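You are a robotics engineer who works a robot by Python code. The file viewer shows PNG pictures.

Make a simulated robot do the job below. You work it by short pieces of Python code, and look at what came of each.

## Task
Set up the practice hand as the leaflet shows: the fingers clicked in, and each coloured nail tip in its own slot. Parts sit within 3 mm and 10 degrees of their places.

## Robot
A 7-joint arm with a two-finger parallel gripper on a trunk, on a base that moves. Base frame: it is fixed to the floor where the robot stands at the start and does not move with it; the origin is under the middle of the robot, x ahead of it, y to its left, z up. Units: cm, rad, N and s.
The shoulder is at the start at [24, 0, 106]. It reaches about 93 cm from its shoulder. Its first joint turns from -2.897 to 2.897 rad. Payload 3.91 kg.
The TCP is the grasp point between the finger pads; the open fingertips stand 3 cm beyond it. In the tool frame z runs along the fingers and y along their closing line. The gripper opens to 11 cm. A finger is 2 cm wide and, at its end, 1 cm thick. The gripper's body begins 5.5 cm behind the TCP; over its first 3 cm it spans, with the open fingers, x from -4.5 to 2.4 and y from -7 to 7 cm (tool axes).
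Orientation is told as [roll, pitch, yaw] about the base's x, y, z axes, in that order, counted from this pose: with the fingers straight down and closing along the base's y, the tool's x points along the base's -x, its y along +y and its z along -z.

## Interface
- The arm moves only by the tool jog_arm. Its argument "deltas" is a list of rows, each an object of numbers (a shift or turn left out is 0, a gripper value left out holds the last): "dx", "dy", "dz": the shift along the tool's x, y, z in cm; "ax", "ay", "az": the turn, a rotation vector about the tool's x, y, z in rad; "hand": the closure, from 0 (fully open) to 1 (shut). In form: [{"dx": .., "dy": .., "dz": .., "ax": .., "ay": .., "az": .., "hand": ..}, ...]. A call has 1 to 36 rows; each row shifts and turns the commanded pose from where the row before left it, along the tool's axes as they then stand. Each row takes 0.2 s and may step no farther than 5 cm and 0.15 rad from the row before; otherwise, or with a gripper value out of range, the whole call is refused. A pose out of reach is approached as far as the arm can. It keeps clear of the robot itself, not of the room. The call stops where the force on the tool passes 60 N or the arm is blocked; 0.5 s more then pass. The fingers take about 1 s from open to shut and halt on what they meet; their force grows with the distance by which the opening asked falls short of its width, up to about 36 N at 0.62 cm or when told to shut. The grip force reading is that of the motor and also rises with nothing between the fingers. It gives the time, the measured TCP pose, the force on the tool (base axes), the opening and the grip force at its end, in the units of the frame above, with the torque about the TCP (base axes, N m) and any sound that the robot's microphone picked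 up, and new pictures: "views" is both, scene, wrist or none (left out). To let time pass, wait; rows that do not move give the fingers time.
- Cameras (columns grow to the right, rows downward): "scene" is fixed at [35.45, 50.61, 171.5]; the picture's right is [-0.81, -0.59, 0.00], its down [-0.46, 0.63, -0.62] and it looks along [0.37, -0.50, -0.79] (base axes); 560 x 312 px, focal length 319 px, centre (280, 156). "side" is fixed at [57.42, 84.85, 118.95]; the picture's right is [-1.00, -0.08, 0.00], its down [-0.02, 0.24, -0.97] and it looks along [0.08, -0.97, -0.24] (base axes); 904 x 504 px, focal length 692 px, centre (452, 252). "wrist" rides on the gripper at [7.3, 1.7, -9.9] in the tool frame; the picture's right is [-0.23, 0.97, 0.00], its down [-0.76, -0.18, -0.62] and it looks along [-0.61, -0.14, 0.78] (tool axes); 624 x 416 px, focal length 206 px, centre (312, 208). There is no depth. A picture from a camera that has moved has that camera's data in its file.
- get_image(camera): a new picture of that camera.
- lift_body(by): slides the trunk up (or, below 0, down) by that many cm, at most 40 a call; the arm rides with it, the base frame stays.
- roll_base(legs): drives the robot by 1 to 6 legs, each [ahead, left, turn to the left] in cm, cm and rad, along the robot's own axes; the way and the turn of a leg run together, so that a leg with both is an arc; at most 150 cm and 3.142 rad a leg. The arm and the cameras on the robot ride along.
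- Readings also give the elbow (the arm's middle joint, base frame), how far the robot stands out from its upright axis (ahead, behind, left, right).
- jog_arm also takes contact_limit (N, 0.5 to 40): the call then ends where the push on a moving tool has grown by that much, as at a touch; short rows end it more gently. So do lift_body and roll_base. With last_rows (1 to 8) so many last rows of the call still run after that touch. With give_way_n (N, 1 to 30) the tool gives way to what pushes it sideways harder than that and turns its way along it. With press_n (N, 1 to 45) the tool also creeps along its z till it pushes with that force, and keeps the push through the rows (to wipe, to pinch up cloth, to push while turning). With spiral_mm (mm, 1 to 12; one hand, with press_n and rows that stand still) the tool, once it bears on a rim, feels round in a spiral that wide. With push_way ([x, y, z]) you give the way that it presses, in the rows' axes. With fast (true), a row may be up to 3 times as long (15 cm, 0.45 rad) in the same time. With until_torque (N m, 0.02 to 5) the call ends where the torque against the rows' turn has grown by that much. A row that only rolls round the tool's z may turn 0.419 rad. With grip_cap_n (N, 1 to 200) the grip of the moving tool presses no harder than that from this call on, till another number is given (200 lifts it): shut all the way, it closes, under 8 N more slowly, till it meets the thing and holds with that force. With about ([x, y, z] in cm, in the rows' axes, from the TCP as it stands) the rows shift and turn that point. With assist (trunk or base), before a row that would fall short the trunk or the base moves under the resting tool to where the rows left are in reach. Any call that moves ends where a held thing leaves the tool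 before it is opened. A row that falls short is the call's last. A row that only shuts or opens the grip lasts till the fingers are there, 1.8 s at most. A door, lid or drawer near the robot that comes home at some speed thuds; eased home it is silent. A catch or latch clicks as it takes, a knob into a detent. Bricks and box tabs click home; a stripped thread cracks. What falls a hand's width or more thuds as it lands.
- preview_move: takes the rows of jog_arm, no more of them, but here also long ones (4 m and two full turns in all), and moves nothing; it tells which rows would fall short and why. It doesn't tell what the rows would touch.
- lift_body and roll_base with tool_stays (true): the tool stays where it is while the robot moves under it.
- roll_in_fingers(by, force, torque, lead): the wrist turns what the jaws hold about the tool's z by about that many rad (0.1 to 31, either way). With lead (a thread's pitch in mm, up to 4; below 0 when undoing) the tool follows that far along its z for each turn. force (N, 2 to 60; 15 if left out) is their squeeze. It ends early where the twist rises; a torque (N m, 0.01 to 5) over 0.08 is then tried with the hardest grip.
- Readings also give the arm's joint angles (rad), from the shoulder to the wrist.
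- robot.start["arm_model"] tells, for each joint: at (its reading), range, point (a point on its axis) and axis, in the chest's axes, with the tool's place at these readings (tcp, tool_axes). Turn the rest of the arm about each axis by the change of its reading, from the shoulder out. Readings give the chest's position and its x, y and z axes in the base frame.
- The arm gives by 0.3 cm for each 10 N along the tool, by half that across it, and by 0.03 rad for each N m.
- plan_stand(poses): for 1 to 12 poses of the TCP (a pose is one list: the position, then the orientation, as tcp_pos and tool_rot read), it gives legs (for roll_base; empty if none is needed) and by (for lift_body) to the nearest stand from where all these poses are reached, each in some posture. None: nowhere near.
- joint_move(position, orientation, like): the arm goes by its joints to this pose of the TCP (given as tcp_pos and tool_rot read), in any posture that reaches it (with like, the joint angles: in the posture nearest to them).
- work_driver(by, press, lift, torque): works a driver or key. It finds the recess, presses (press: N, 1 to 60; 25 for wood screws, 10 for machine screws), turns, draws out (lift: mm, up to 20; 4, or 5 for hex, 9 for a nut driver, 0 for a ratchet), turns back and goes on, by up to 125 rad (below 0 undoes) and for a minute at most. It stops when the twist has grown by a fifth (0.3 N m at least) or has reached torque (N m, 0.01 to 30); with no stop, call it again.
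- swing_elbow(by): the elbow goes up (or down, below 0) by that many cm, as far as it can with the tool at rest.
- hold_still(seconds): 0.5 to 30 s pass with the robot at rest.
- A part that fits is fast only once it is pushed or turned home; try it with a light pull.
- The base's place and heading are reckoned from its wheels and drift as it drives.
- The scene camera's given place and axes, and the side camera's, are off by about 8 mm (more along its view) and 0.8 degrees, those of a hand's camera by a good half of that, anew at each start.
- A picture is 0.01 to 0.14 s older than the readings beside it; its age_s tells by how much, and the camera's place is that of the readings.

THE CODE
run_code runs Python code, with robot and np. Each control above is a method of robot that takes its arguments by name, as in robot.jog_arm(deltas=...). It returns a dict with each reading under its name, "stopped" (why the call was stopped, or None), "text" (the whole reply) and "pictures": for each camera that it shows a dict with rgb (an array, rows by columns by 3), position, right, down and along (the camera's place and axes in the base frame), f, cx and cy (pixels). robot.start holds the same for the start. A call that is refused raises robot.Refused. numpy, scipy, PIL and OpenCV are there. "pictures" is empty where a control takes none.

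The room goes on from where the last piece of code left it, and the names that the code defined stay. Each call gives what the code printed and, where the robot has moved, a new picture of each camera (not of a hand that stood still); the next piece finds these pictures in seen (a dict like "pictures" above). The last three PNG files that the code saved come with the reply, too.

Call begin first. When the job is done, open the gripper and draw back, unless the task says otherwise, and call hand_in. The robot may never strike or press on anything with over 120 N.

Request:
begin()

```text
The code runs in /workdir/runs/start0.
t: 0.0
tcp_pos: [47.82, 6.89, 121.06]
tool_rot: [0.0, 0.0, 0.001]
wrist_force: [0.6, -0.1, -0.2]
torque: [0.01, 0.01, -0.01]
opening: 11.01
finger_force: 0.0
joint angles: [1.054, 2.084, -0.71, 2.051, -0.654, 1.939, -1.723]
elbow: [41.05, -24.63, 126.01]
trunk travel left (down, up): [-57.5, 10.7]
robot x, y, heading: [-0.27, -0.06, -0.003]
stands out: [52.4, 34.0, 34.0, 34.0]
chest position: [14.03, 0.08, 105.9]
chest axes: [[1.0, 0.0, 0.0], [0.0, 1.0, 0.0], [0.0, 0.0, 1.0]]
at 0 s; pictures: scene, wrist, side
```

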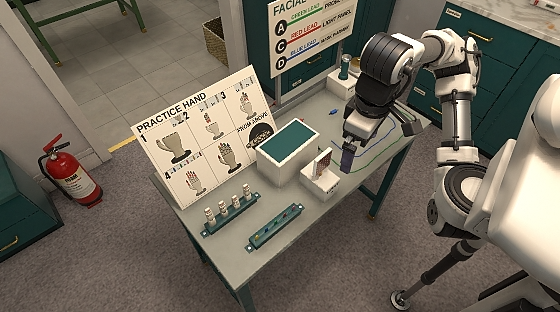

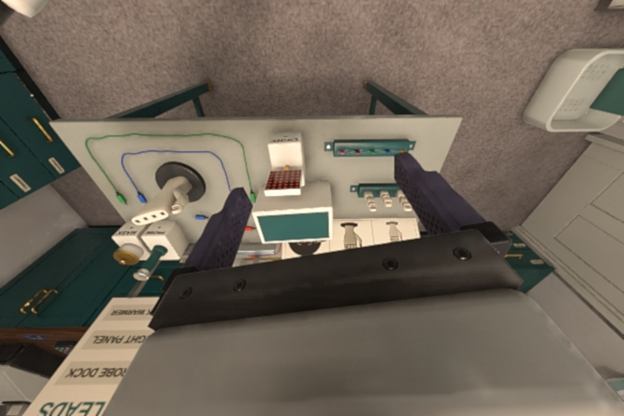

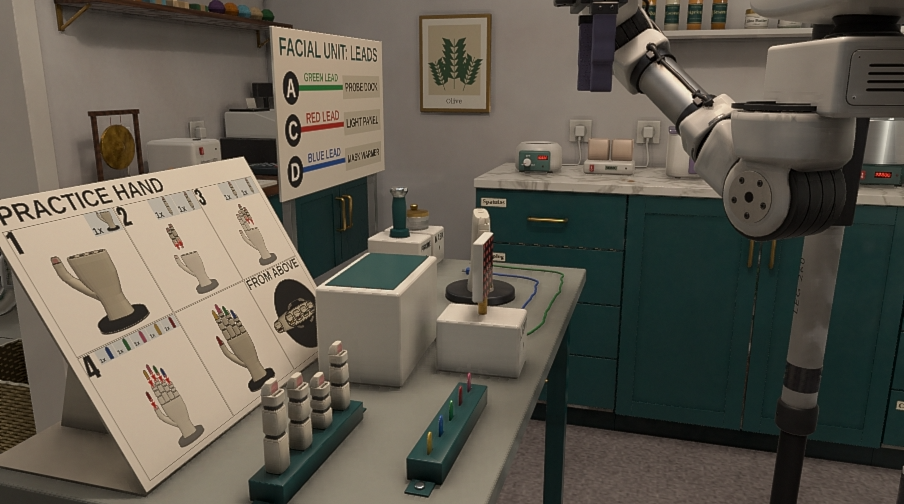

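```python
import json
from PIL import Image
s=robot.start
for k,v in s.items():
    if k not in('pictures','text'): print(k,v)
for k,p in s['pictures'].items():
    print(k,{a:b for a,b in p.items() if a!='rgb'})
def up(rgb,box,f,name):
    im=Image.fromarray(np.asarray(rgb).astype('uint8')).crop(box)
    im=im.resize((int(im.width*f),int(im.height*f)),Image.LANCZOS); im.save(name)
up(s['pictures']['side']['rgb'],(0,150,340,504),3.5,'a.png')
up(s['pictures']['scene']['rgb'],(120,40,400,280),4.5,'b.png')
up(s['pictures']['wrist']['rgb'],(50,100,470,290),3.5,'c.png')
```

```text
stopped None
t 0.0
tcp_pos [47.82, 6.89, 121.06]
tool_rot [0.0, 0.0, 0.001]
wrist_force [0.6, -0.1, -0.2]
torque [0.01, 0.01, -0.01]
opening 11.01
finger_force 0.0
joint angles [1.054, 2.084, -0.71, 2.051, -0.654, 1.939, -1.723]
elbow [41.05, -24.63, 126.01]
trunk travel left (down, up) [-57.5, 10.7]
robot x, y, heading [-0.27, -0.06, -0.003]
stands out [52.4, 34.0, 34.0, 34.0]
chest position [14.03, 0.08, 105.9]
chest axes [[1.0, 0.0, 0.0], [0.0, 1.0, 0.0], [0.0, 0.0, 1.0]]
arm_model {'at': [1.05453, 2.0834, -0.71, 2.05024, -0.65485, 1.93906, -1.72334], 'range': [[-2.86234, 2.86234], [-1.15192, 2.16421], [-2.56563, 2.56563], [0.03491, 2.56563], [-2.86234, 2.86234], [-2.00713, 2.00713], [-3.00197, 3.00197]], 'point': [[10.0, 0.0, 10.0], [10.0, 0.0, 0.0], [14.65, -8.19, 5.3], [26.84, -25.01, 19.99], [30.44, -15.71, 26.75], [33.91, 6.87, 35.56], [33.91, 6.87, 28.56]], 'axis': [[0.0, 0.0, -1.0], [-0.8697, -0.4936, 0.0], [0.4302, -0.7579, 0.4904], [-0.8173, -0.0963, 0.5681], [0.1416, 0.9221, 0.3601], [-0.9884, 0.1518, -0.0001], [0.0001, 0.0001, -1.0]], 'slides': [False, False, False, False, False, False, False], 'tcp': [33.91, 6.87, 15.06], 'tool_axes': [[-1.0, -0.0002, -0.0001], [-0.0002, 1.0, 0.0001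], [0.0001, 0.0001, -1.0]]}
scene {'position': array([ 35.45,  50.61, 171.5 ]), 'right': array([-0.8067, -0.591 ,  0.    ]), 'down': array([-0.4647,  0.6343, -0.6179]), 'along': array([ 0.3651, -0.4984, -0.7863]), 'f': 319.0, 'cx': 280.0, 'cy': 156.0, 'age_s': 0.05}
wrist {'position': array([ 40.7 ,   8.58, 130.97]), 'right': array([ 2.285e-01,  9.735e-01, -6.000e-04]), 'down': array([ 0.7612, -0.1783,  0.6235]), 'along': array([ 0.6069, -0.143 , -0.7818]), 'f': 206.3, 'cx': 312.0, 'cy': 208.0, 'age_s': 0.034}
side {'position': array([ 57.42,  84.85, 118.95]), 'right': array([-0.997 , -0.0774,  0.    ]), 'down': array([-0.0186,  0.2396, -0.9707]), 'along': array([ 0.0751, -0.9678, -0.2403]), 'f': 692.4, 'cx': 452.0, 'cy': 252.0, 'age_s': 0.103}
at 0 s; pictures: a.png, b.png, c.png
```

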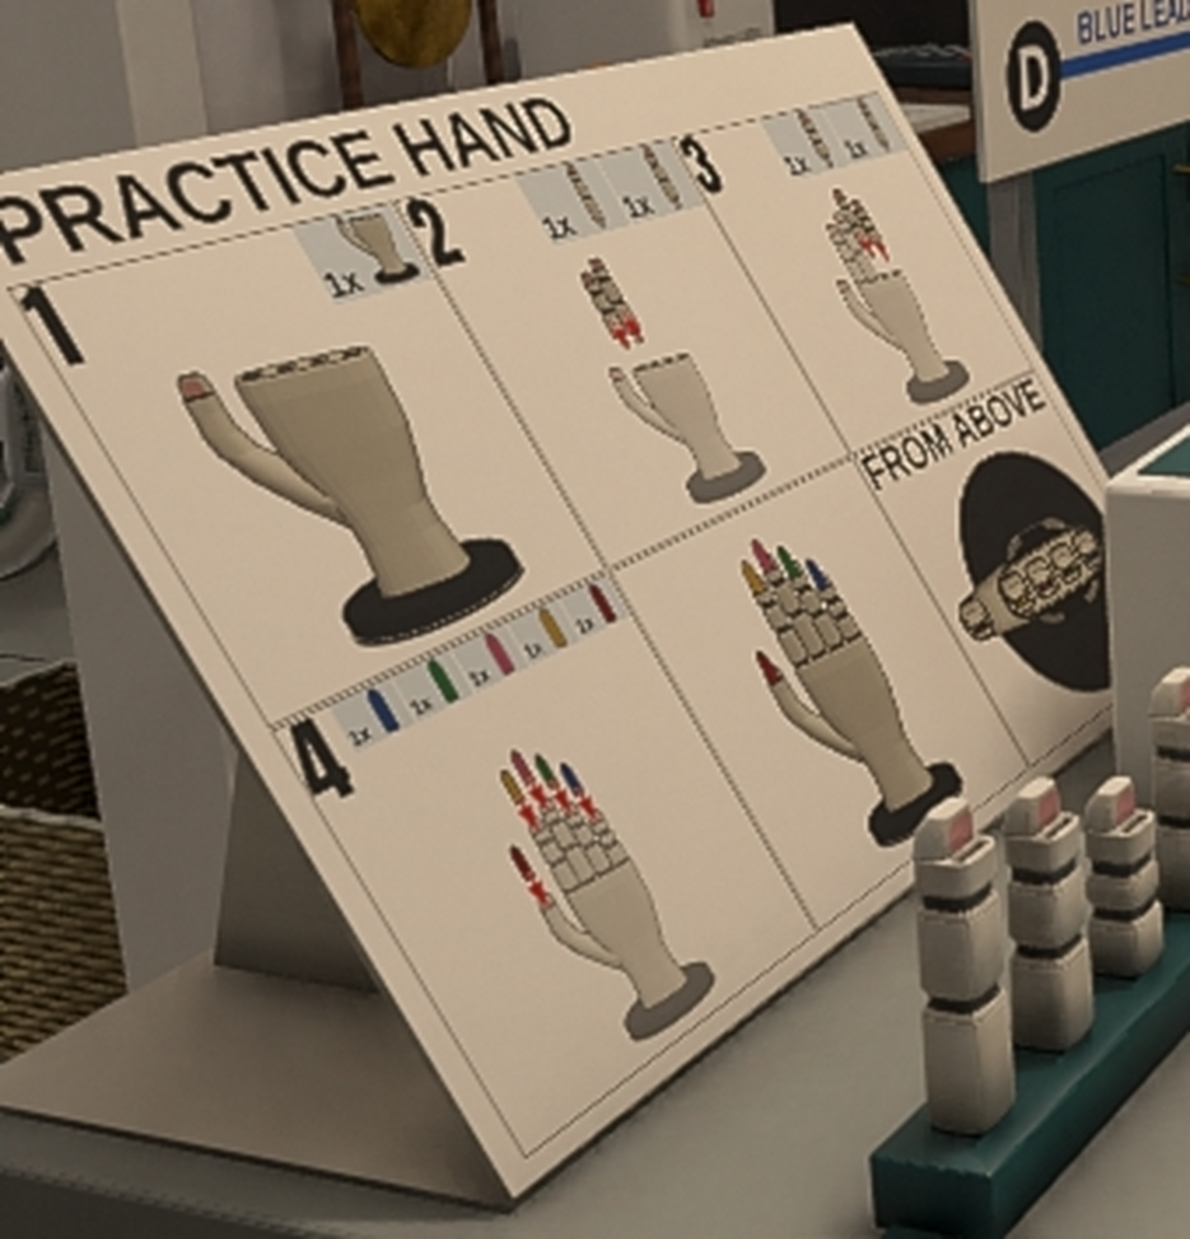

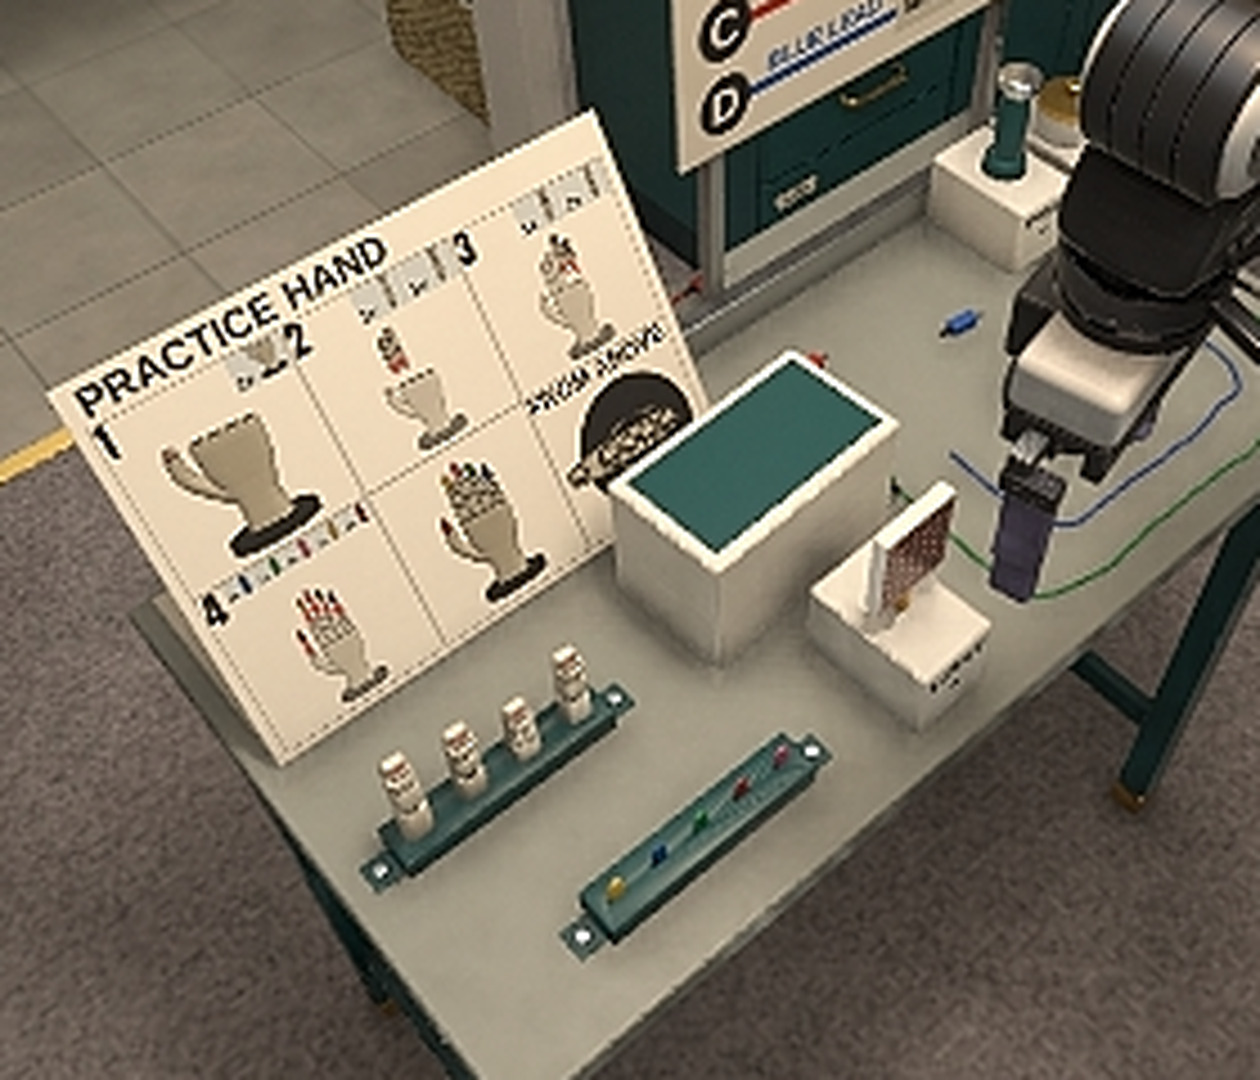

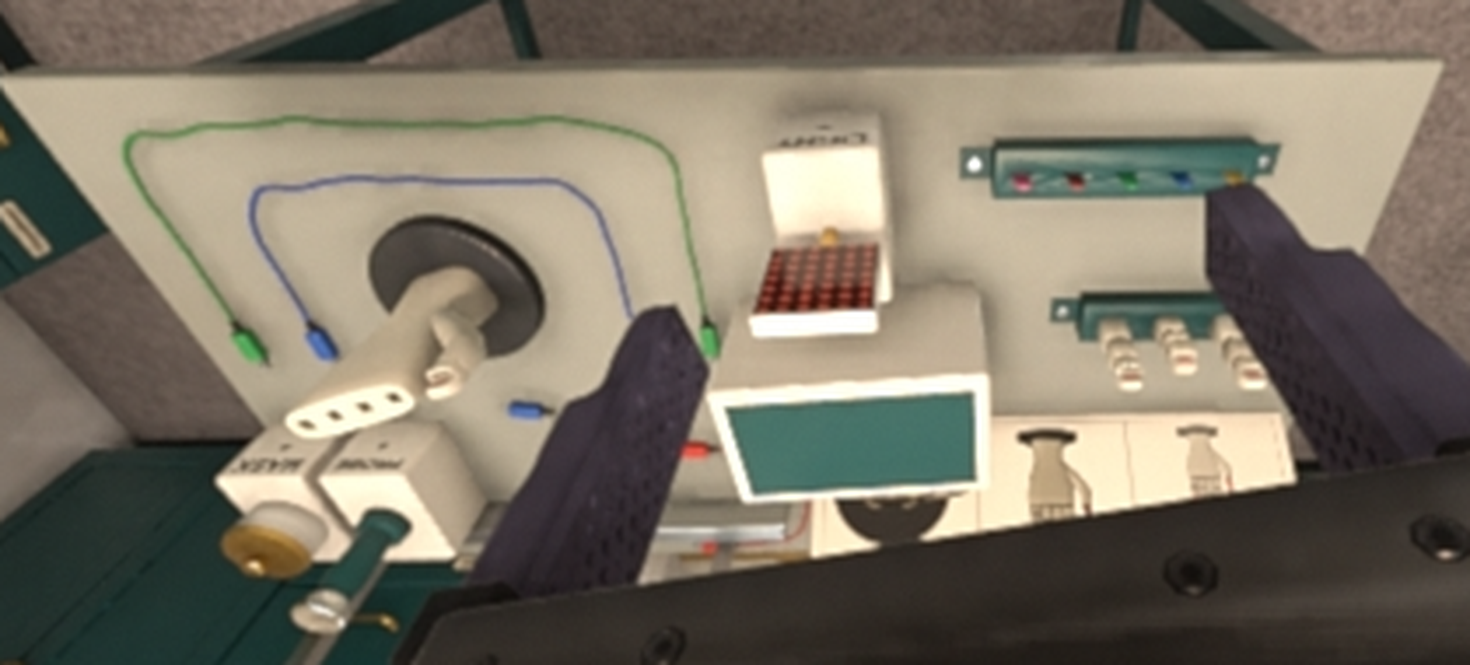

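```python
from scipy.spatial.transform import Rotation as Rot
import cv2, time
from PIL import ImageDraw
R0=np.diag([-1.,1,-1])
def RM(rpy): return Rot.from_euler('xyz',rpy).as_matrix()@R0
def RPY(R): return Rot.from_matrix(R@R0.T).as_euler('xyz')
def ray(p,u,v):
    d=np.array(p['along'])+np.array(p['right'])*(u-p['cx'])/p['f']+np.array(p['down'])*(v-p['cy'])/p['f']
    return np.array(p['position'],float),d/np.linalg.norm(d)
def tri(obs):
    A=np.zeros((3,3));b=np.zeros(3)
    rs=[ray(*o) for o in obs]
    for o,d in rs:
        M=np.eye(3)-np.outer(d,d);A+=M;b+=M@o
    x=np.linalg.solve(A,b)
    return x,[round(float(np.linalg.norm(np.cross(x-o,d))),2) for o,d in rs]
def proj(p,X):
    d=np.asarray(X,float)-np.array(p['position']);z=d@np.array(p['along'])
    return np.stack([p['cx']+p['f']*(d@np.array(p['right']))/z,p['cy']+p['f']*(d@np.array(p['down']))/z],-1)
def onz(p,u,v,z):
    o,d=ray(p,u,v);return o+d*(z-o[2])/d[2]
np.set_printoptions(precision=3,suppress=True,linewidth=150)
P0=s['pictures'];sc,wr,sd=P0['scene'],P0['wrist'],P0['side']
B=lambda x,y:(120+x/4.5,40+y/4.5)
C=lambda x,y:(50+x/3.5,100+y/3.5)
print('screw tip rack near',tri([(sc,*B(582,937)),(wr,*C(1265,160)),(sd,420,486)]))
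print('screw tip rack far',tri([(sc,*B(812,751)),(wr,*C(975,162))]))
print('screw finger rack far',tri([(sc,*B(615,699)),(wr,*C(1062,310))]))
print('finger4 top',tri([(sc,*B(567,652)),(wr,*C(1131,380)),(sd,339,343)]))
print('finger3 top',tri([(sc,*B(516,703)),(wr,*C(1184,364)),(sd,320,374)]))
print('finger1 top',tri([(sc,*B(391,759)),(sd,273,380)]))
print('pink',tri([(sc,*B(781,752)),(wr,*C(1022,183)),(sd,469,378)]))
print('yellow',tri([(sc,*B(615,886)),(wr,*C(1233,180)),(sd,430,438)]))
print('hand top',tri([(wr,*C(350,411)),(sd,481,210)]))
print('hand base',tri([(wr,*C(457,285)),(sd,481,288)]))
print('box corner',tri([(sc,*B(718,565)),(wr,*C(987,378)),(sd,401,294)]))
print('light panel top',tri([(sc,*B(878,540)),(wr,*C(876,323)),(sd,478,244)]))
print('leaflet top',tri([(sc,*B(592,110)),(sd,243,157)]))
print('leaflet bot',tri([(sc,*B(282,764)),(sd,147,493)]))
up(sd['rgb'],(230,170,600,504),3.5,'a.png')
```

```text
screw tip rack near (array([64.63 , 27.221, 82.24 ]), [0.82, 0.59, 0.41])
screw tip rack far (array([59.061,  8.129, 85.401]), [0.33, 0.33])
screw finger rack far (array([72.628, 12.474, 84.494]), [0.18, 0.18])
finger4 top (array([74.678, 15.417, 91.579]), [0.79, 0.48, 0.48])
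finger3 top (array([75.722, 19.578, 89.715]), [0.74, 0.44, 0.48])
finger1 top (array([78.026, 27.562, 92.22 ]), [0.3, 0.3])
pink (array([60.921, 10.358, 85.747]), [0.88, 0.6, 0.42])
yellow (array([64.02 , 24.103, 85.433]), [0.71, 0.5, 0.34])
hand top (array([ 61.457, -32.414,  97.316]), [0.08, 0.08])
hand base (array([ 61.145, -32.613,  83.181]), [0.28, 0.28])
box corner (array([69.54 ,  5.731, 94.493]), [0.94, 0.72, 0.53])
light panel top (array([60.464,  1.108, 99.631]), [0.9, 0.67, 0.43])
leaflet top (array([ 95.75 , -15.208, 107.765]), [0.46, 0.46])
leaflet bot (array([90.199, 29.176, 80.933]), [0.48, 0.48])
at 0 s; pictures: a.png
```

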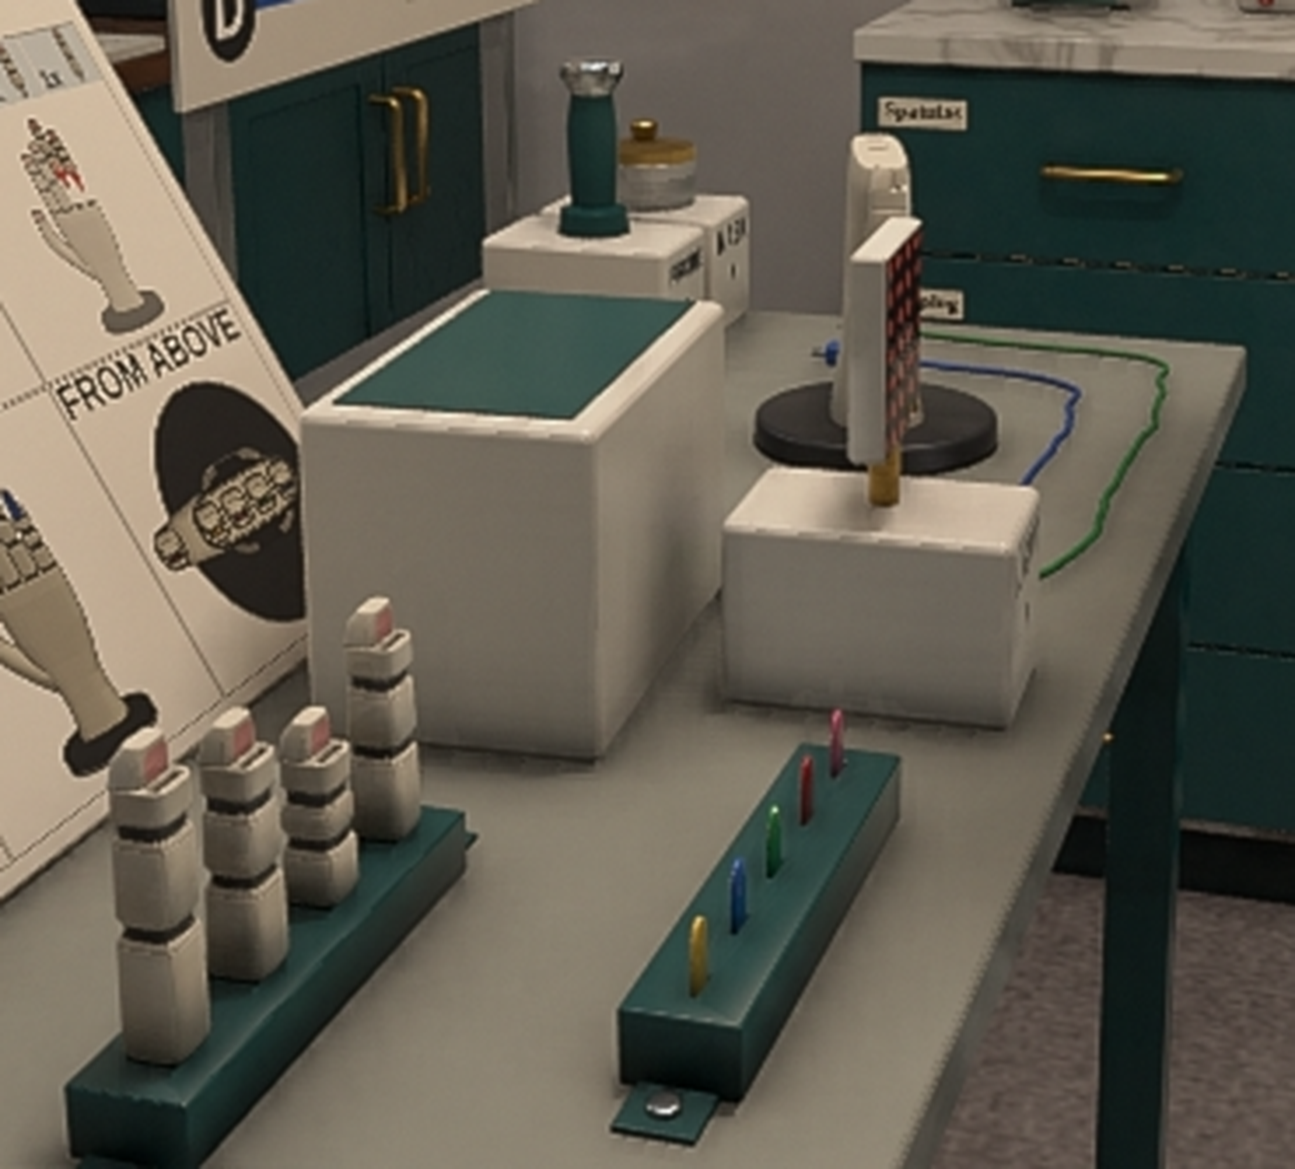

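```python
U=np.array([0.2285,0.9735,0]);V=np.array([0.9735,-0.2285,0])
TR=np.array([95.75,-15.2,107.77]);BL=np.array([90.2,29.18,80.93])
d=TR-BL;print('along',d@U,'depth',d@V,'up',d[2])
W=-(d@U);hv=d+W*U;H=np.linalg.norm(hv);hv/=H;print(W,H,hv)
nL=np.cross(-U,hv);print('normal',nL)
def rect(p,O,ex,ey,w,h,ppc,interp=cv2.INTER_CUBIC):
    xs,ys=np.meshgrid(np.arange(int(w*ppc))/ppc,np.arange(int(h*ppc))/ppc)
    X=O+xs[...,None]*ex+ys[...,None]*ey
    uv=proj(p,X).astype('float32')
    return cv2.remap(np.asarray(p['rgb']).astype('uint8'),uv[...,0]-0.5,uv[...,1]-0.5,interp)
TL=BL+hv*H
Image.fromarray(rect(sd,TL+U*1+hv*1,-U,-hv,W+2,H+2,32)).save('a.png')
st={'r':s}
def cur():
    r=st['r'];return np.array(r['tcp_pos'],float),RM(r['tool_rot'])
def show(r):
    print('t',r['t'],'pos',r['tcp_pos'],'rot',r['tool_rot'],'F',r['wrist_force'],'T',r['torque'],'open',r['opening'],'ff',r['finger_force'],'STOP' if r['stopped'] else '',r['stopped'] or '')
def mkrows(p0,Ra,p1,Rb,step=4.0,astep=0.12,hand=None):
    rv=Rot.from_matrix(Ra.T@Rb).as_rotvec()
    n=max(1,int(np.ceil(np.linalg.norm(p1-p0)/step)),int(np.ceil(np.linalg.norm(rv)/astep)))
    rows=[];R=Ra
    for i in range(n):
        dl=R.T@((p1-p0)/n)
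        row=dict(dx=float(dl[0]),dy=float(dl[1]),dz=float(dl[2]),ax=float(rv[0]/n),ay=float(rv[1]/n),az=float(rv[2]/n))
        if hand is not None: row['hand']=hand
        rows.append(row);R=R@Rot.from_rotvec(rv/n).as_matrix()
    return rows
def jog(rows,quiet=False,**k):
    r=robot.jog_arm(deltas=rows,**k);st['r']=r
    if not quiet: show(r)
    return r
def goto(p,R=None,step=4.0,astep=0.12,hand=None,quiet=False,**k):
    p0,Ra=cur()
    if R is None:R=Ra
    rows=mkrows(p0,Ra,np.array(p,float),R,step,astep,hand)
    for i in range(0,len(rows),36):
        r=jog(rows[i:i+36],quiet,**k)
        if r['stopped']:break
    return r
def prev(p,R):
    p0,Ra=cur();r=robot.preview_move(deltas=mkrows(p0,Ra,np.array(p,float),R));print(r['text'])
def pic(c='wrist'):
    r=robot.get_image(camera=c);return r['pictures'][c]
Rl=RM([0,-0.35,0])
print(Rl)
prev([72,12,118],Rl)
```

```text
along -41.935755 depth 15.543754999999997 up 26.83999999999999
41.935755 31.016360064241418 [ 0.488 -0.115  0.865]
normal [-0.842  0.198  0.501]
[[-0.939  0.     0.343]
 [ 0.     1.     0.   ]
 [-0.343  0.    -0.939]]
every row is in reach
at 0 s; pictures: scene, wrist, side, a.png
```

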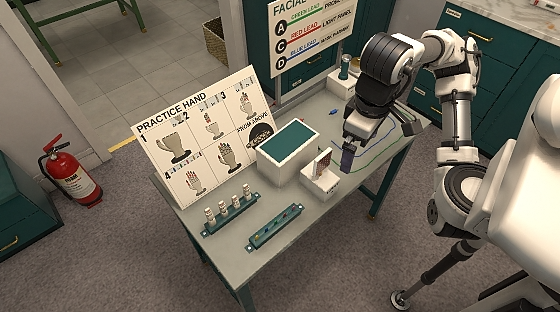

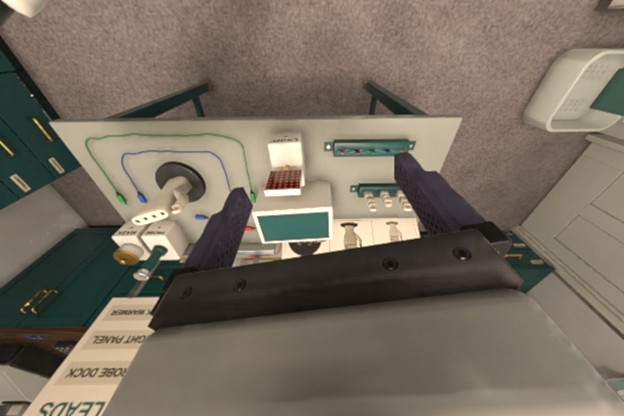

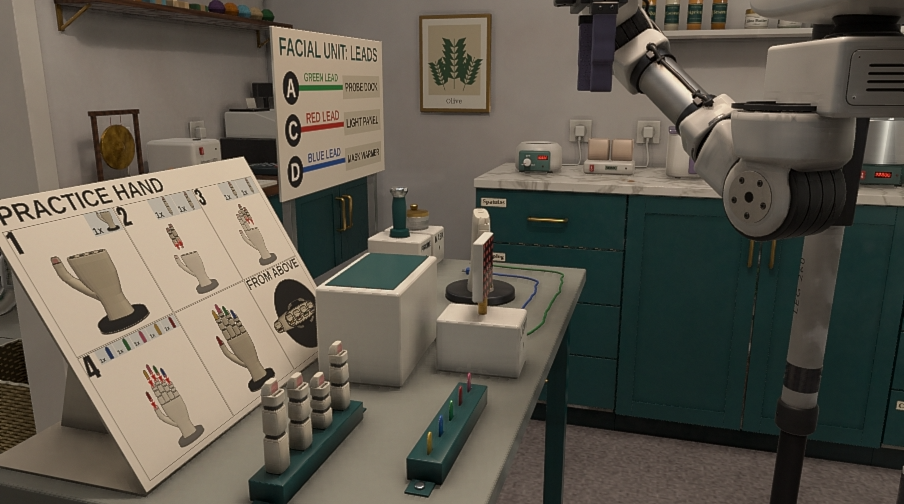

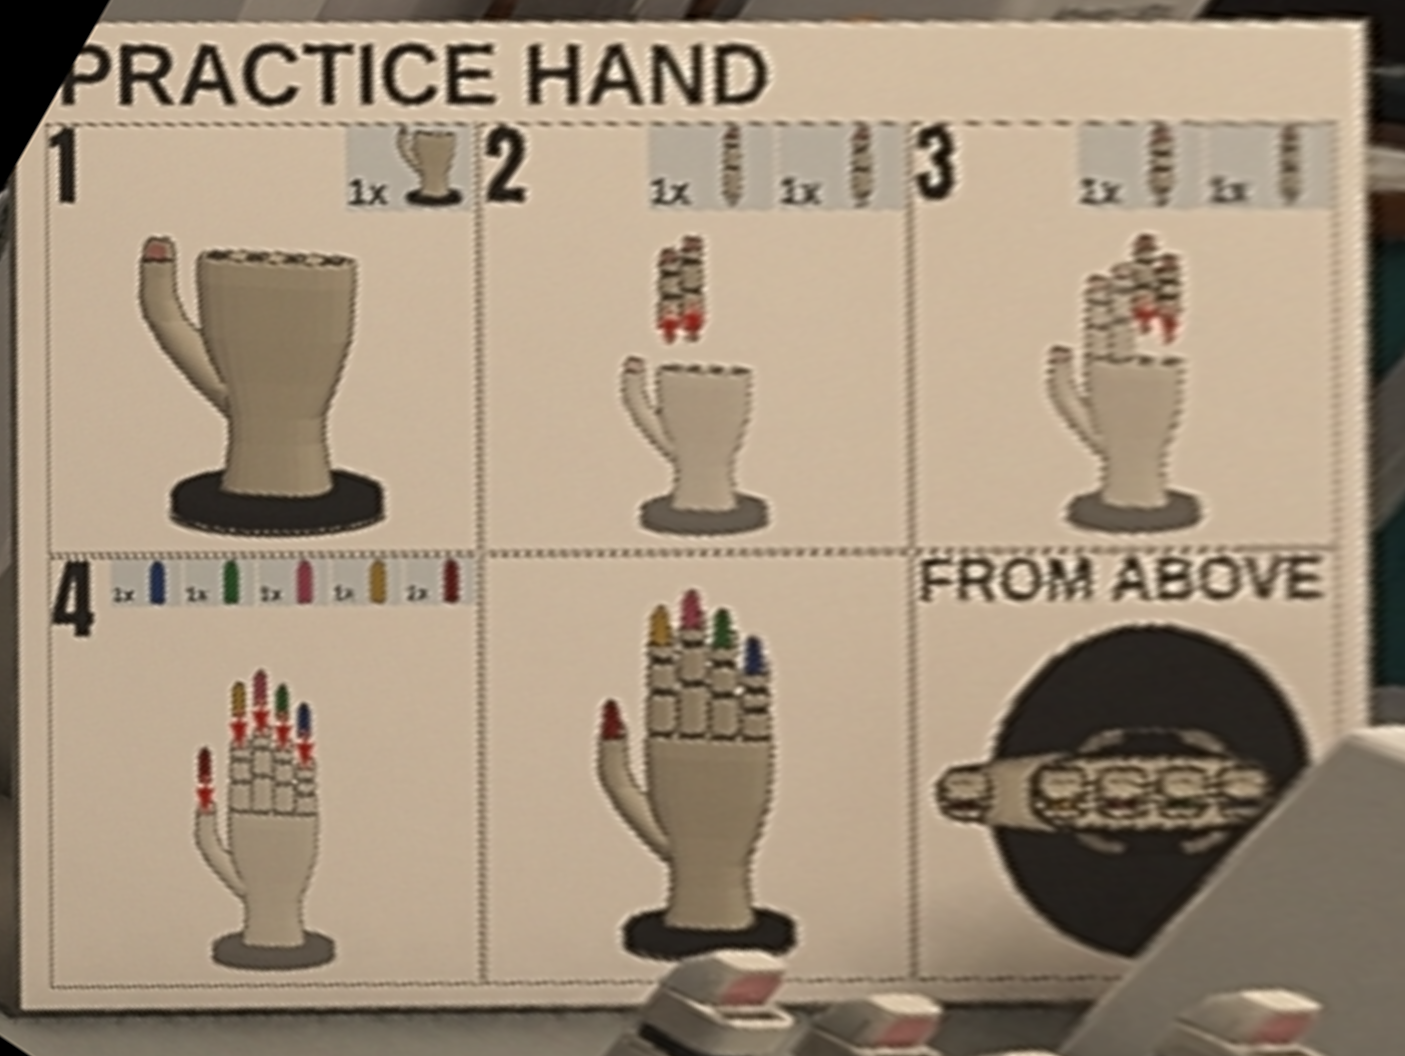

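```python
shots={}
def snap(name):
    r=robot.get_image(camera='wrist');p=dict(r['pictures']['wrist'])
    rr=st['r'];p['tcp']=np.array(r.get('tcp_pos',rr['tcp_pos']),float);p['R']=RM(r.get('tool_rot',rr['tool_rot']));p['opening']=r.get('opening',rr['opening'])
    shots[name]=p;return p
Rl=RM([0,-0.65,-0.2])
goto([70,10,121],RM([0,-0.4,-0.2]))
goto([88,9,110],Rl)
p=snap('L1');print({a:b for a,b in p.items() if a!='rgb'})
Image.fromarray(rect(p,TL+U*1+hv*1,-U,-hv,W+2,H+2,32)).save('a.png')
print(st['r']['text'])
```

```text
t 1.9 pos [70.1, 10.01, 121.13] rot [-0.002, -0.397, -0.201] F [-0.1, -0.2, 0.2] T [-0.02, -0.03, 0.0] open 11.01 ff 0.0  
t 3.6 pos [88.11, 8.91, 109.88] rot [-0.002, -0.654, -0.198] F [0.0, 0.2, -0.9] T [-0.01, -0.05, 0.03] open 11.01 ff 0.0  
{'position': array([ 76.65,  12.98, 113.19]), 'right': array([0.368, 0.92 , 0.136]), 'down': array([ 0.187, -0.216,  0.958]), 'along': array([ 0.911, -0.327, -0.252]), 'f': 206.3, 'cx': 312.0, 'cy': 208.0, 'age_s': 0.025, 'tcp': array([ 88.11,   8.91, 109.88]), 'R': array([[-0.778,  0.198,  0.596],
       [ 0.156,  0.98 , -0.122],
       [-0.608, -0.002, -0.794]]), 'opening': 11.01}
t: 3.6
tcp_pos: [88.11, 8.91, 109.88]
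tool_rot: [-0.002, -0.654, -0.198]
wrist_force: [0.0, 0.2, -0.9]
torque: [-0.01, -0.05, 0.03]
opening: 11.01
finger_force: 0.0
joint angles: [0.595, 1.878, -1.361, 1.531, -1.871, 1.524, -1.993]
elbow: [54.07, -16.37, 117.53]
joints allow a turn about the tool's z of: [5.236, -1.047]
trunk travel left (down, up): [-57.5, 10.7]
robot x, y, heading: [-0.27, -0.06, -0.003]
stands out: [91.8, 34.0, 34.0, 34.0]
chest position: [14.0, 0.07, 105.86]
chest axes: [[1.0, 0.0, 0.0003], [0.0, 1.0, 0.0001], [-0.0003, -0.0001, 1.0]]
at 4 s; pictures: scene, wrist, side, a.png
```

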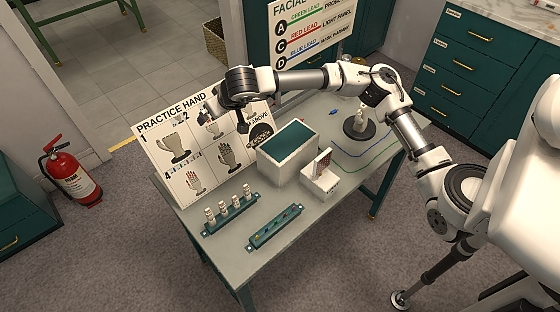

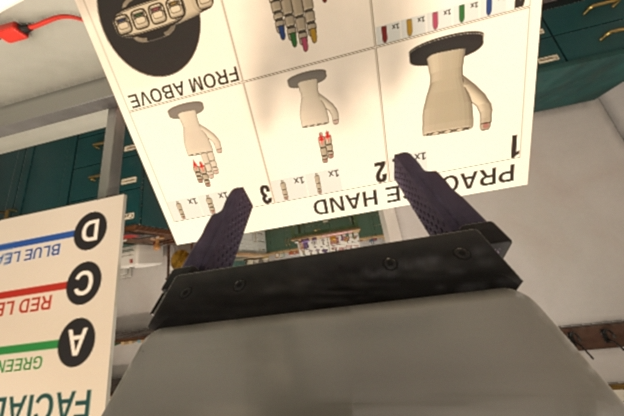

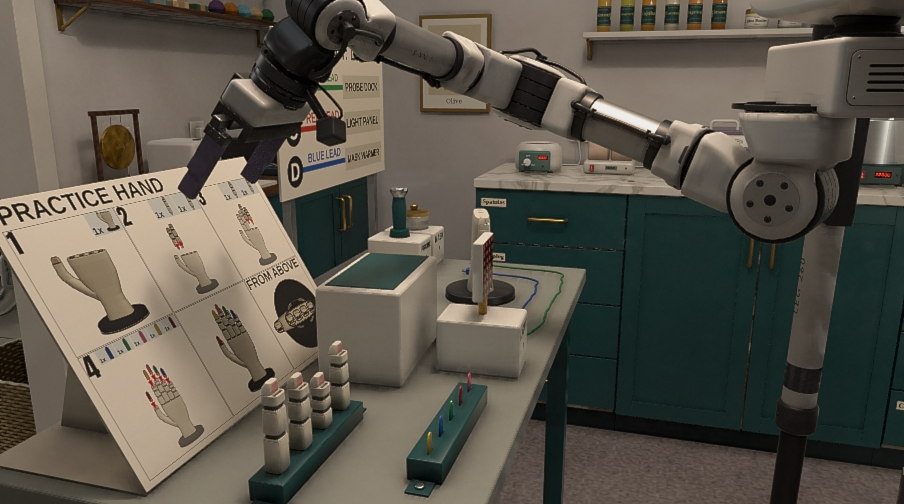

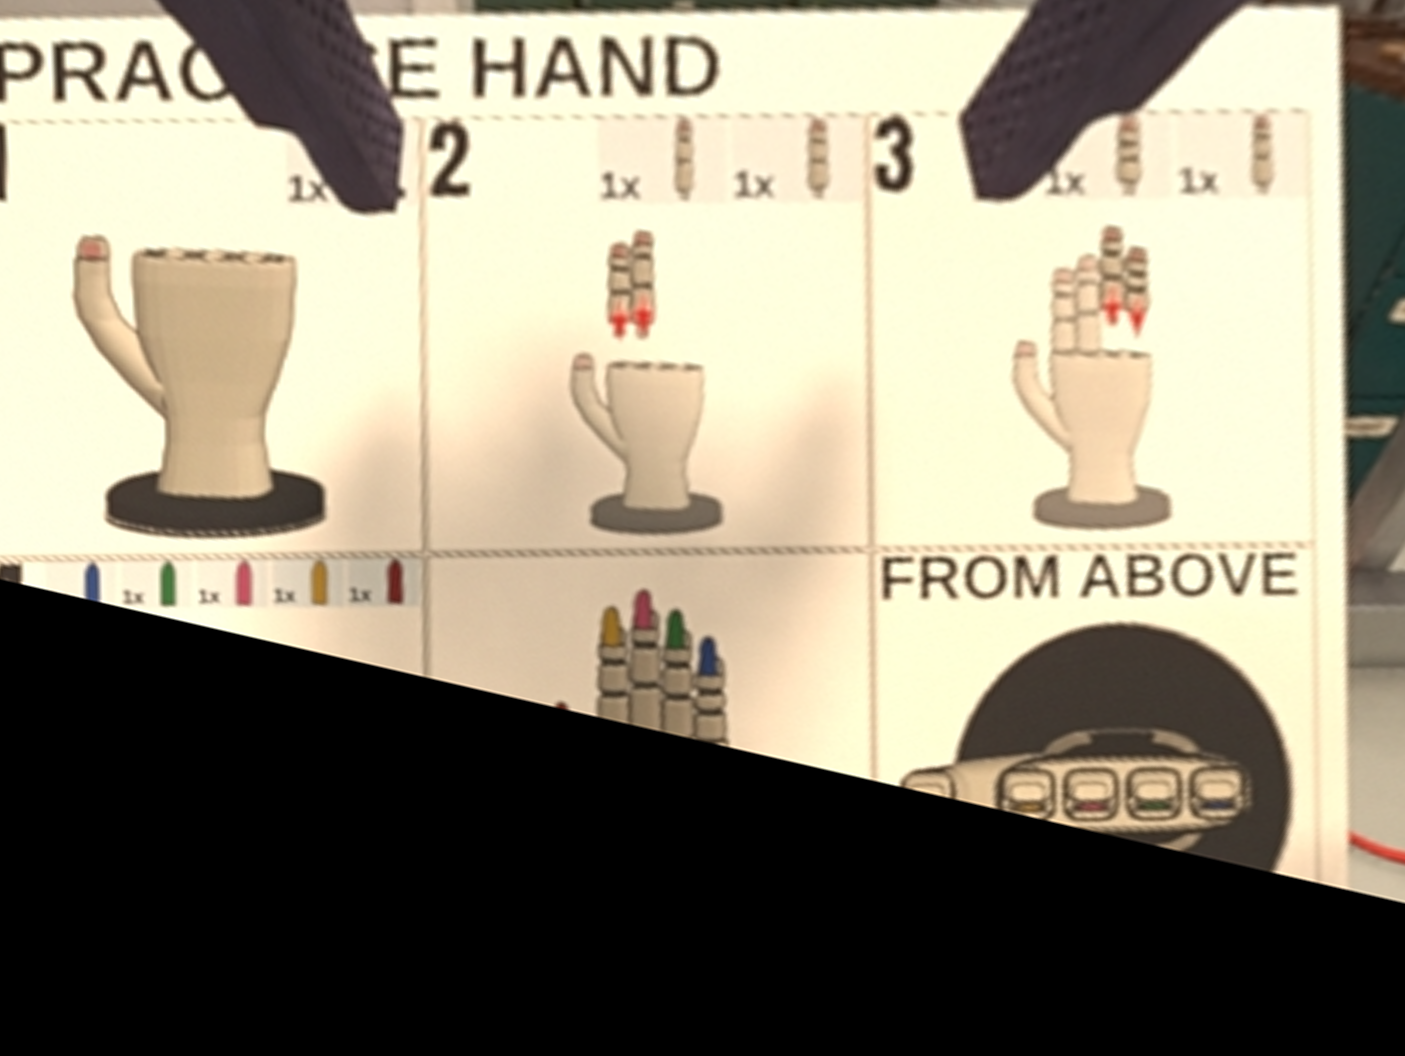

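```python
goto([86,10,100],RM([0,-0.3,-0.2]))
p=snap('L2')
Image.fromarray(rect(p,TL-U*13-hv*15.5,-U,-hv,29,15,50)).save('a.png')
goto([85,20,101],RM([0,0,-0.23]))
p=snap('L3')
up(p['rgb'],(150,0,500,230),4,'b.png')
```

```text
t 4.7 pos [85.89, 10.14, 99.9] rot [0.002, -0.298, -0.201] F [-0.8, 0.9, 0.2] T [0.01, 0.01, -0.01] open 11.01 ff 0.0  
t 5.8 pos [85.09, 19.98, 101.19] rot [0.005, -0.004, -0.226] F [-0.1, 0.3, -0.4] T [0.01, 0.02, -0.01] open 11.01 ff 0.1
at 6 s; pictures: scene, wrist, side, a.png, b.png
```

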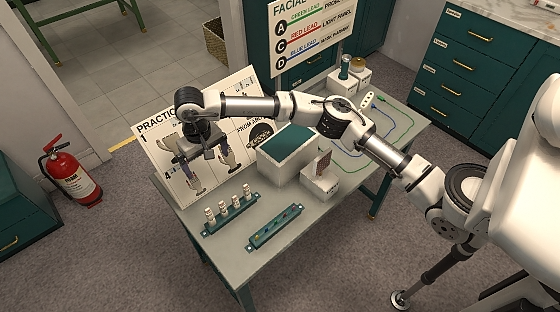

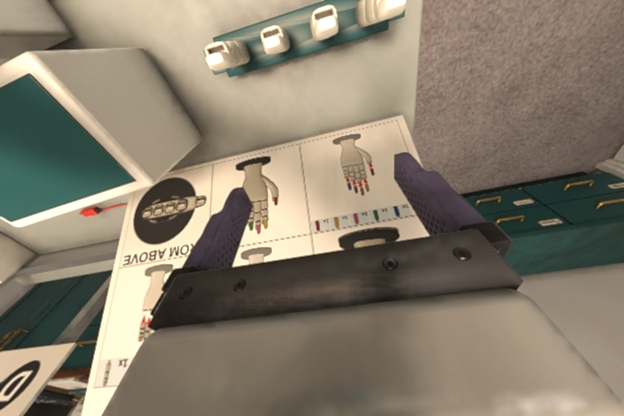

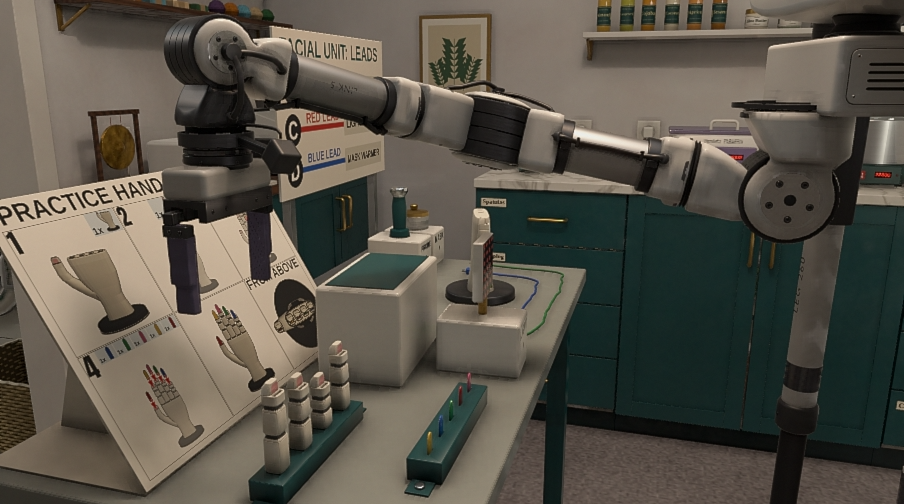

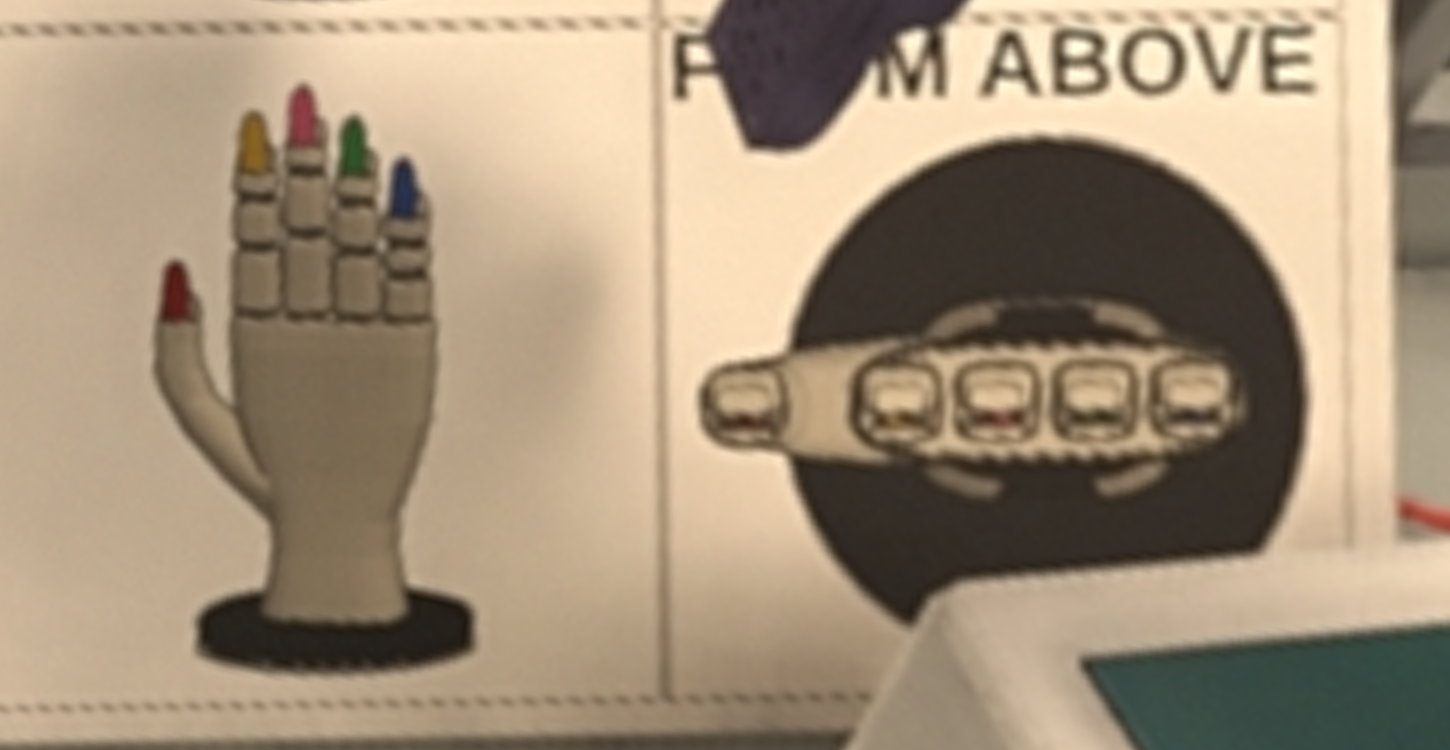

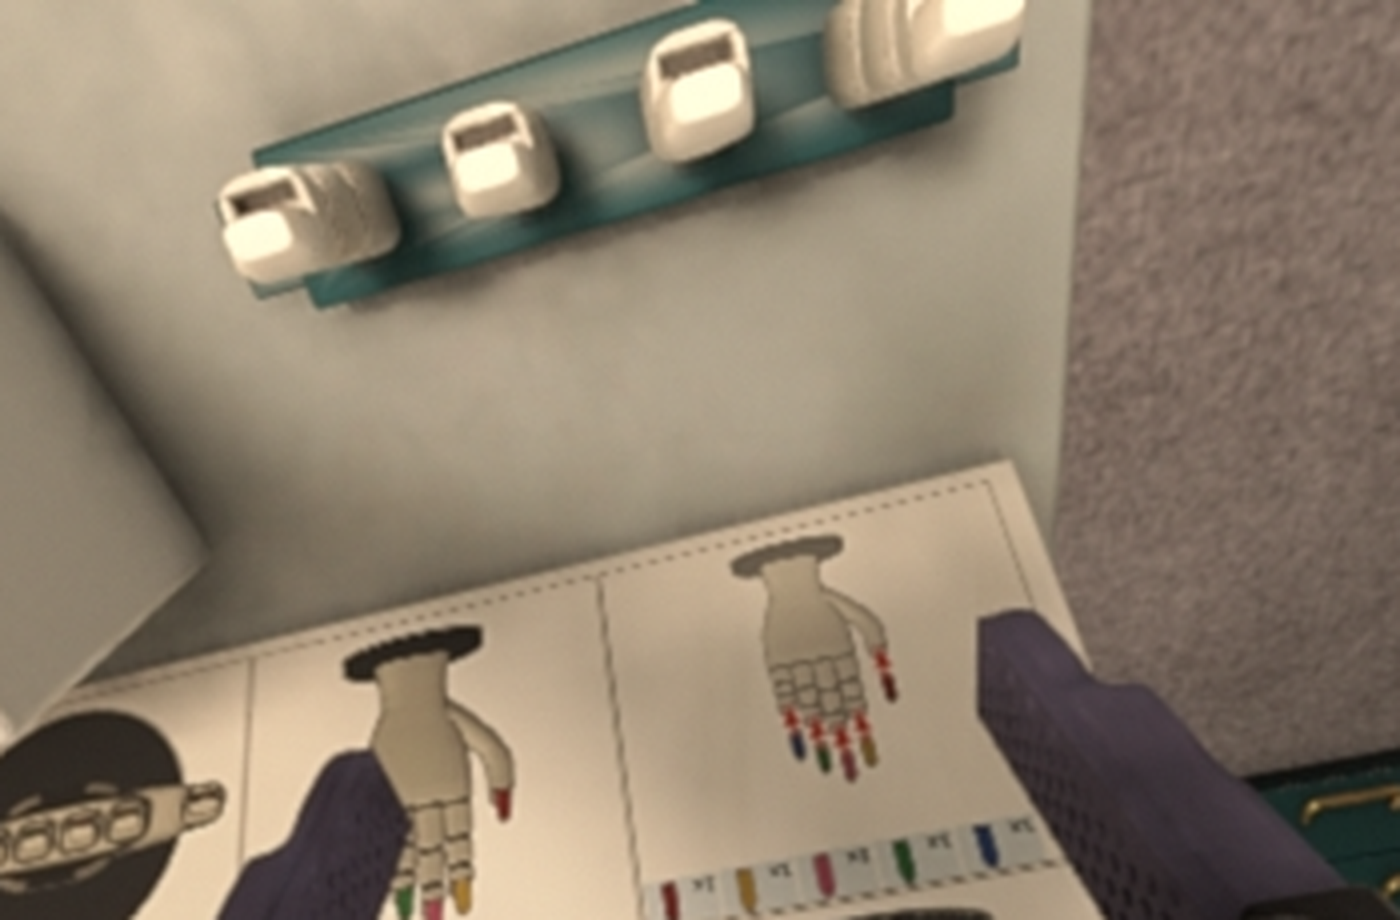

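```python
def settle(n=2): return jog([{}]*n,quiet=True)
def yawto(p,yaw0,yaw1,**k):
    n=int(np.ceil(abs(yaw1-yaw0)/1.5));p0,_=cur()
    for i in range(1,n+1):
        r=goto(p0+(np.array(p)-p0)*i/n,RM([0,0,yaw0+(yaw1-yaw0)*i/n]),quiet=True,**k)
        if r['stopped']: show(r);raise Exception('stopped')
    return r
def tilt(yaw,tx=0,ty=0): return RM([0,0,yaw])@Rot.from_rotvec([tx,ty,0]).as_matrix()
poses=[([76,20,103],tilt(-0.23)),([68,18,100],tilt(-0.23,0,0.25)),([74,22,104],tilt(0.4,0.15,0)),([76,16,104],tilt(-0.9,-0.15,0.1)),
([72,16,103],tilt(-1.8)),([70,20,102],tilt(-1.8,0.2,0.3)),([70,18,104],tilt(-2.6)),([70,20,104],tilt(-3.37,0,0.2)),([70,22,103],tilt(-4.2)),([71,24,103],tilt(-4.94)),([68,20,101],tilt(-4.94,0.15,0.25))]
for i,(p_,R_) in enumerate(poses):
    r=goto(p_,R_,quiet=True)
    if r['stopped']: show(r);break
    r=settle();show(r);print(r['joint angles'],r['chest position']);snap('R%d'%i)
def mont(names,cols=3,f=0.8,name='a.png'):
    ims=[cv2.resize(np.asarray(shots[n]['rgb']).astype('uint8'),None,fx=f,fy=f,interpolation=cv2.INTER_AREA) for n in names]
    while len(ims)%cols: ims.append(ims[0]*0)
    Image.fromarray(np.vstack([np.hstack(ims[i:i+cols]) for i in range(0,len(ims),cols)])).save(name)
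mont(['R%d'%i for i in range(len(poses))])
```

```text
t 7.3 pos [75.97, 19.98, 103.01] rot [-0.004, -0.001, -0.237] F [-0.6, 0.2, 0.1] T [0.01, 0.01, 0.03] open 11.01 ff 0.1  
[0.386, 1.808, -1.37, 1.454, -1.354, 1.796, -1.791] [13.89, 0.01, 105.9]
t 8.8 pos [68.01, 18.0, 100.09] rot [-0.002, 0.253, -0.223] F [0.5, -0.2, -0.1] T [0.02, -0.02, 0.02] open 11.01 ff 0.1  
[0.527, 1.806, -1.422, 1.665, -1.068, 1.735, -1.712] [13.89, 0.01, 105.88]
t 11.0 pos [74.03, 21.93, 104.04] rot [-0.149, -0.005, 0.393] F [0.2, -0.2, 0.4] T [0.02, 0.0, 0.0] open 11.01 ff 0.0  
[0.319, 1.904, -1.445, 1.489, -1.353, 1.822, -2.34] [13.89, 0.01, 105.88]
t 14.3 pos [75.88, 16.06, 103.85] rot [0.144, 0.108, -0.892] F [0.1, 0.5, -0.8] T [-0.04, 0.0, 0.02] open 11.01 ff 0.0  
[0.597, 1.873, -1.401, 1.587, -1.213, 1.555, -1.199] [14.0, 0.04, 105.98]
t 16.8 pos [72.04, 15.93, 103.02] rot [0.008, -0.004, -1.796] F [-0.3, 0.0, -0.3] T [-0.02, 0.03, 0.01] open 11.01 ff 0.0  
[0.569, 1.932, -1.442, 1.672, -1.204, 1.658, -0.204] [14.0, 0.04, 105.97]
t 18.5 pos [70.06, 20.02, 102.03] rot [-0.208, 0.3, -1.835] F [-0.2, 0.9, 0.1] T [-0.05, 0.01, -0.01] open 11.01 ff 0.1  
[0.611, 1.763, -1.349, 1.709, -1.091, 1.499, -0.182] [14.0, 0.04, 105.97]
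t 21.1 pos [69.96, 18.02, 104.07] rot [-0.001, 0.001, -2.599] F [0.5, 0.1, -0.7] T [0.02, -0.04, 0.01] open 11.01 ff 0.1  
[0.543, 1.948, -1.415, 1.703, -1.176, 1.663, 0.667] [14.0, 0.04, 105.93]
t 23.4 pos [70.02, 19.95, 103.89] rot [-0.002, 0.196, 2.918] F [-0.3, -0.5, 0.2] T [0.01, 0.03, 0.02] open 11.01 ff 0.0  
[0.515, 1.967, -1.405, 1.799, -1.344, 1.625, 1.545] [13.95, -0.09, 105.84]
t 25.9 pos [70.05, 22.07, 103.11] rot [0.005, 0.006, 2.081] F [0.1, -0.7, 0.3] T [-0.04, -0.03, 0.01] open 11.01 ff 0.0  
[0.429, 1.92, -1.44, 1.651, -1.211, 1.672, 2.325] [13.99, 0.04, 106.02]
t 28.1 pos [70.96, 23.84, 103.04] rot [-0.005, -0.006, 1.342] F [-0.2, 0.0, 0.0] T [0.01, -0.01, -0.01] open 11.01 ff 0.2  
[0.382, 2.026, -1.56, 1.593, -1.121, 1.562, 3.016] [13.98, 0.04, 106.05]
t 29.6 pos [69.65, 21.97, 101.93] rot [-0.071, 0.118, 1.346] F [0.3, 0.0, 0.4] T [-0.01, -0.01, 0.0] open 11.01 ff 0.0  
[0.377, 2.162, -1.688, 1.665, -1.072, 1.531, 3.007] [13.9, -0.03, 105.77]
at 30 s; pictures: scene, wrist, side, a.png
```

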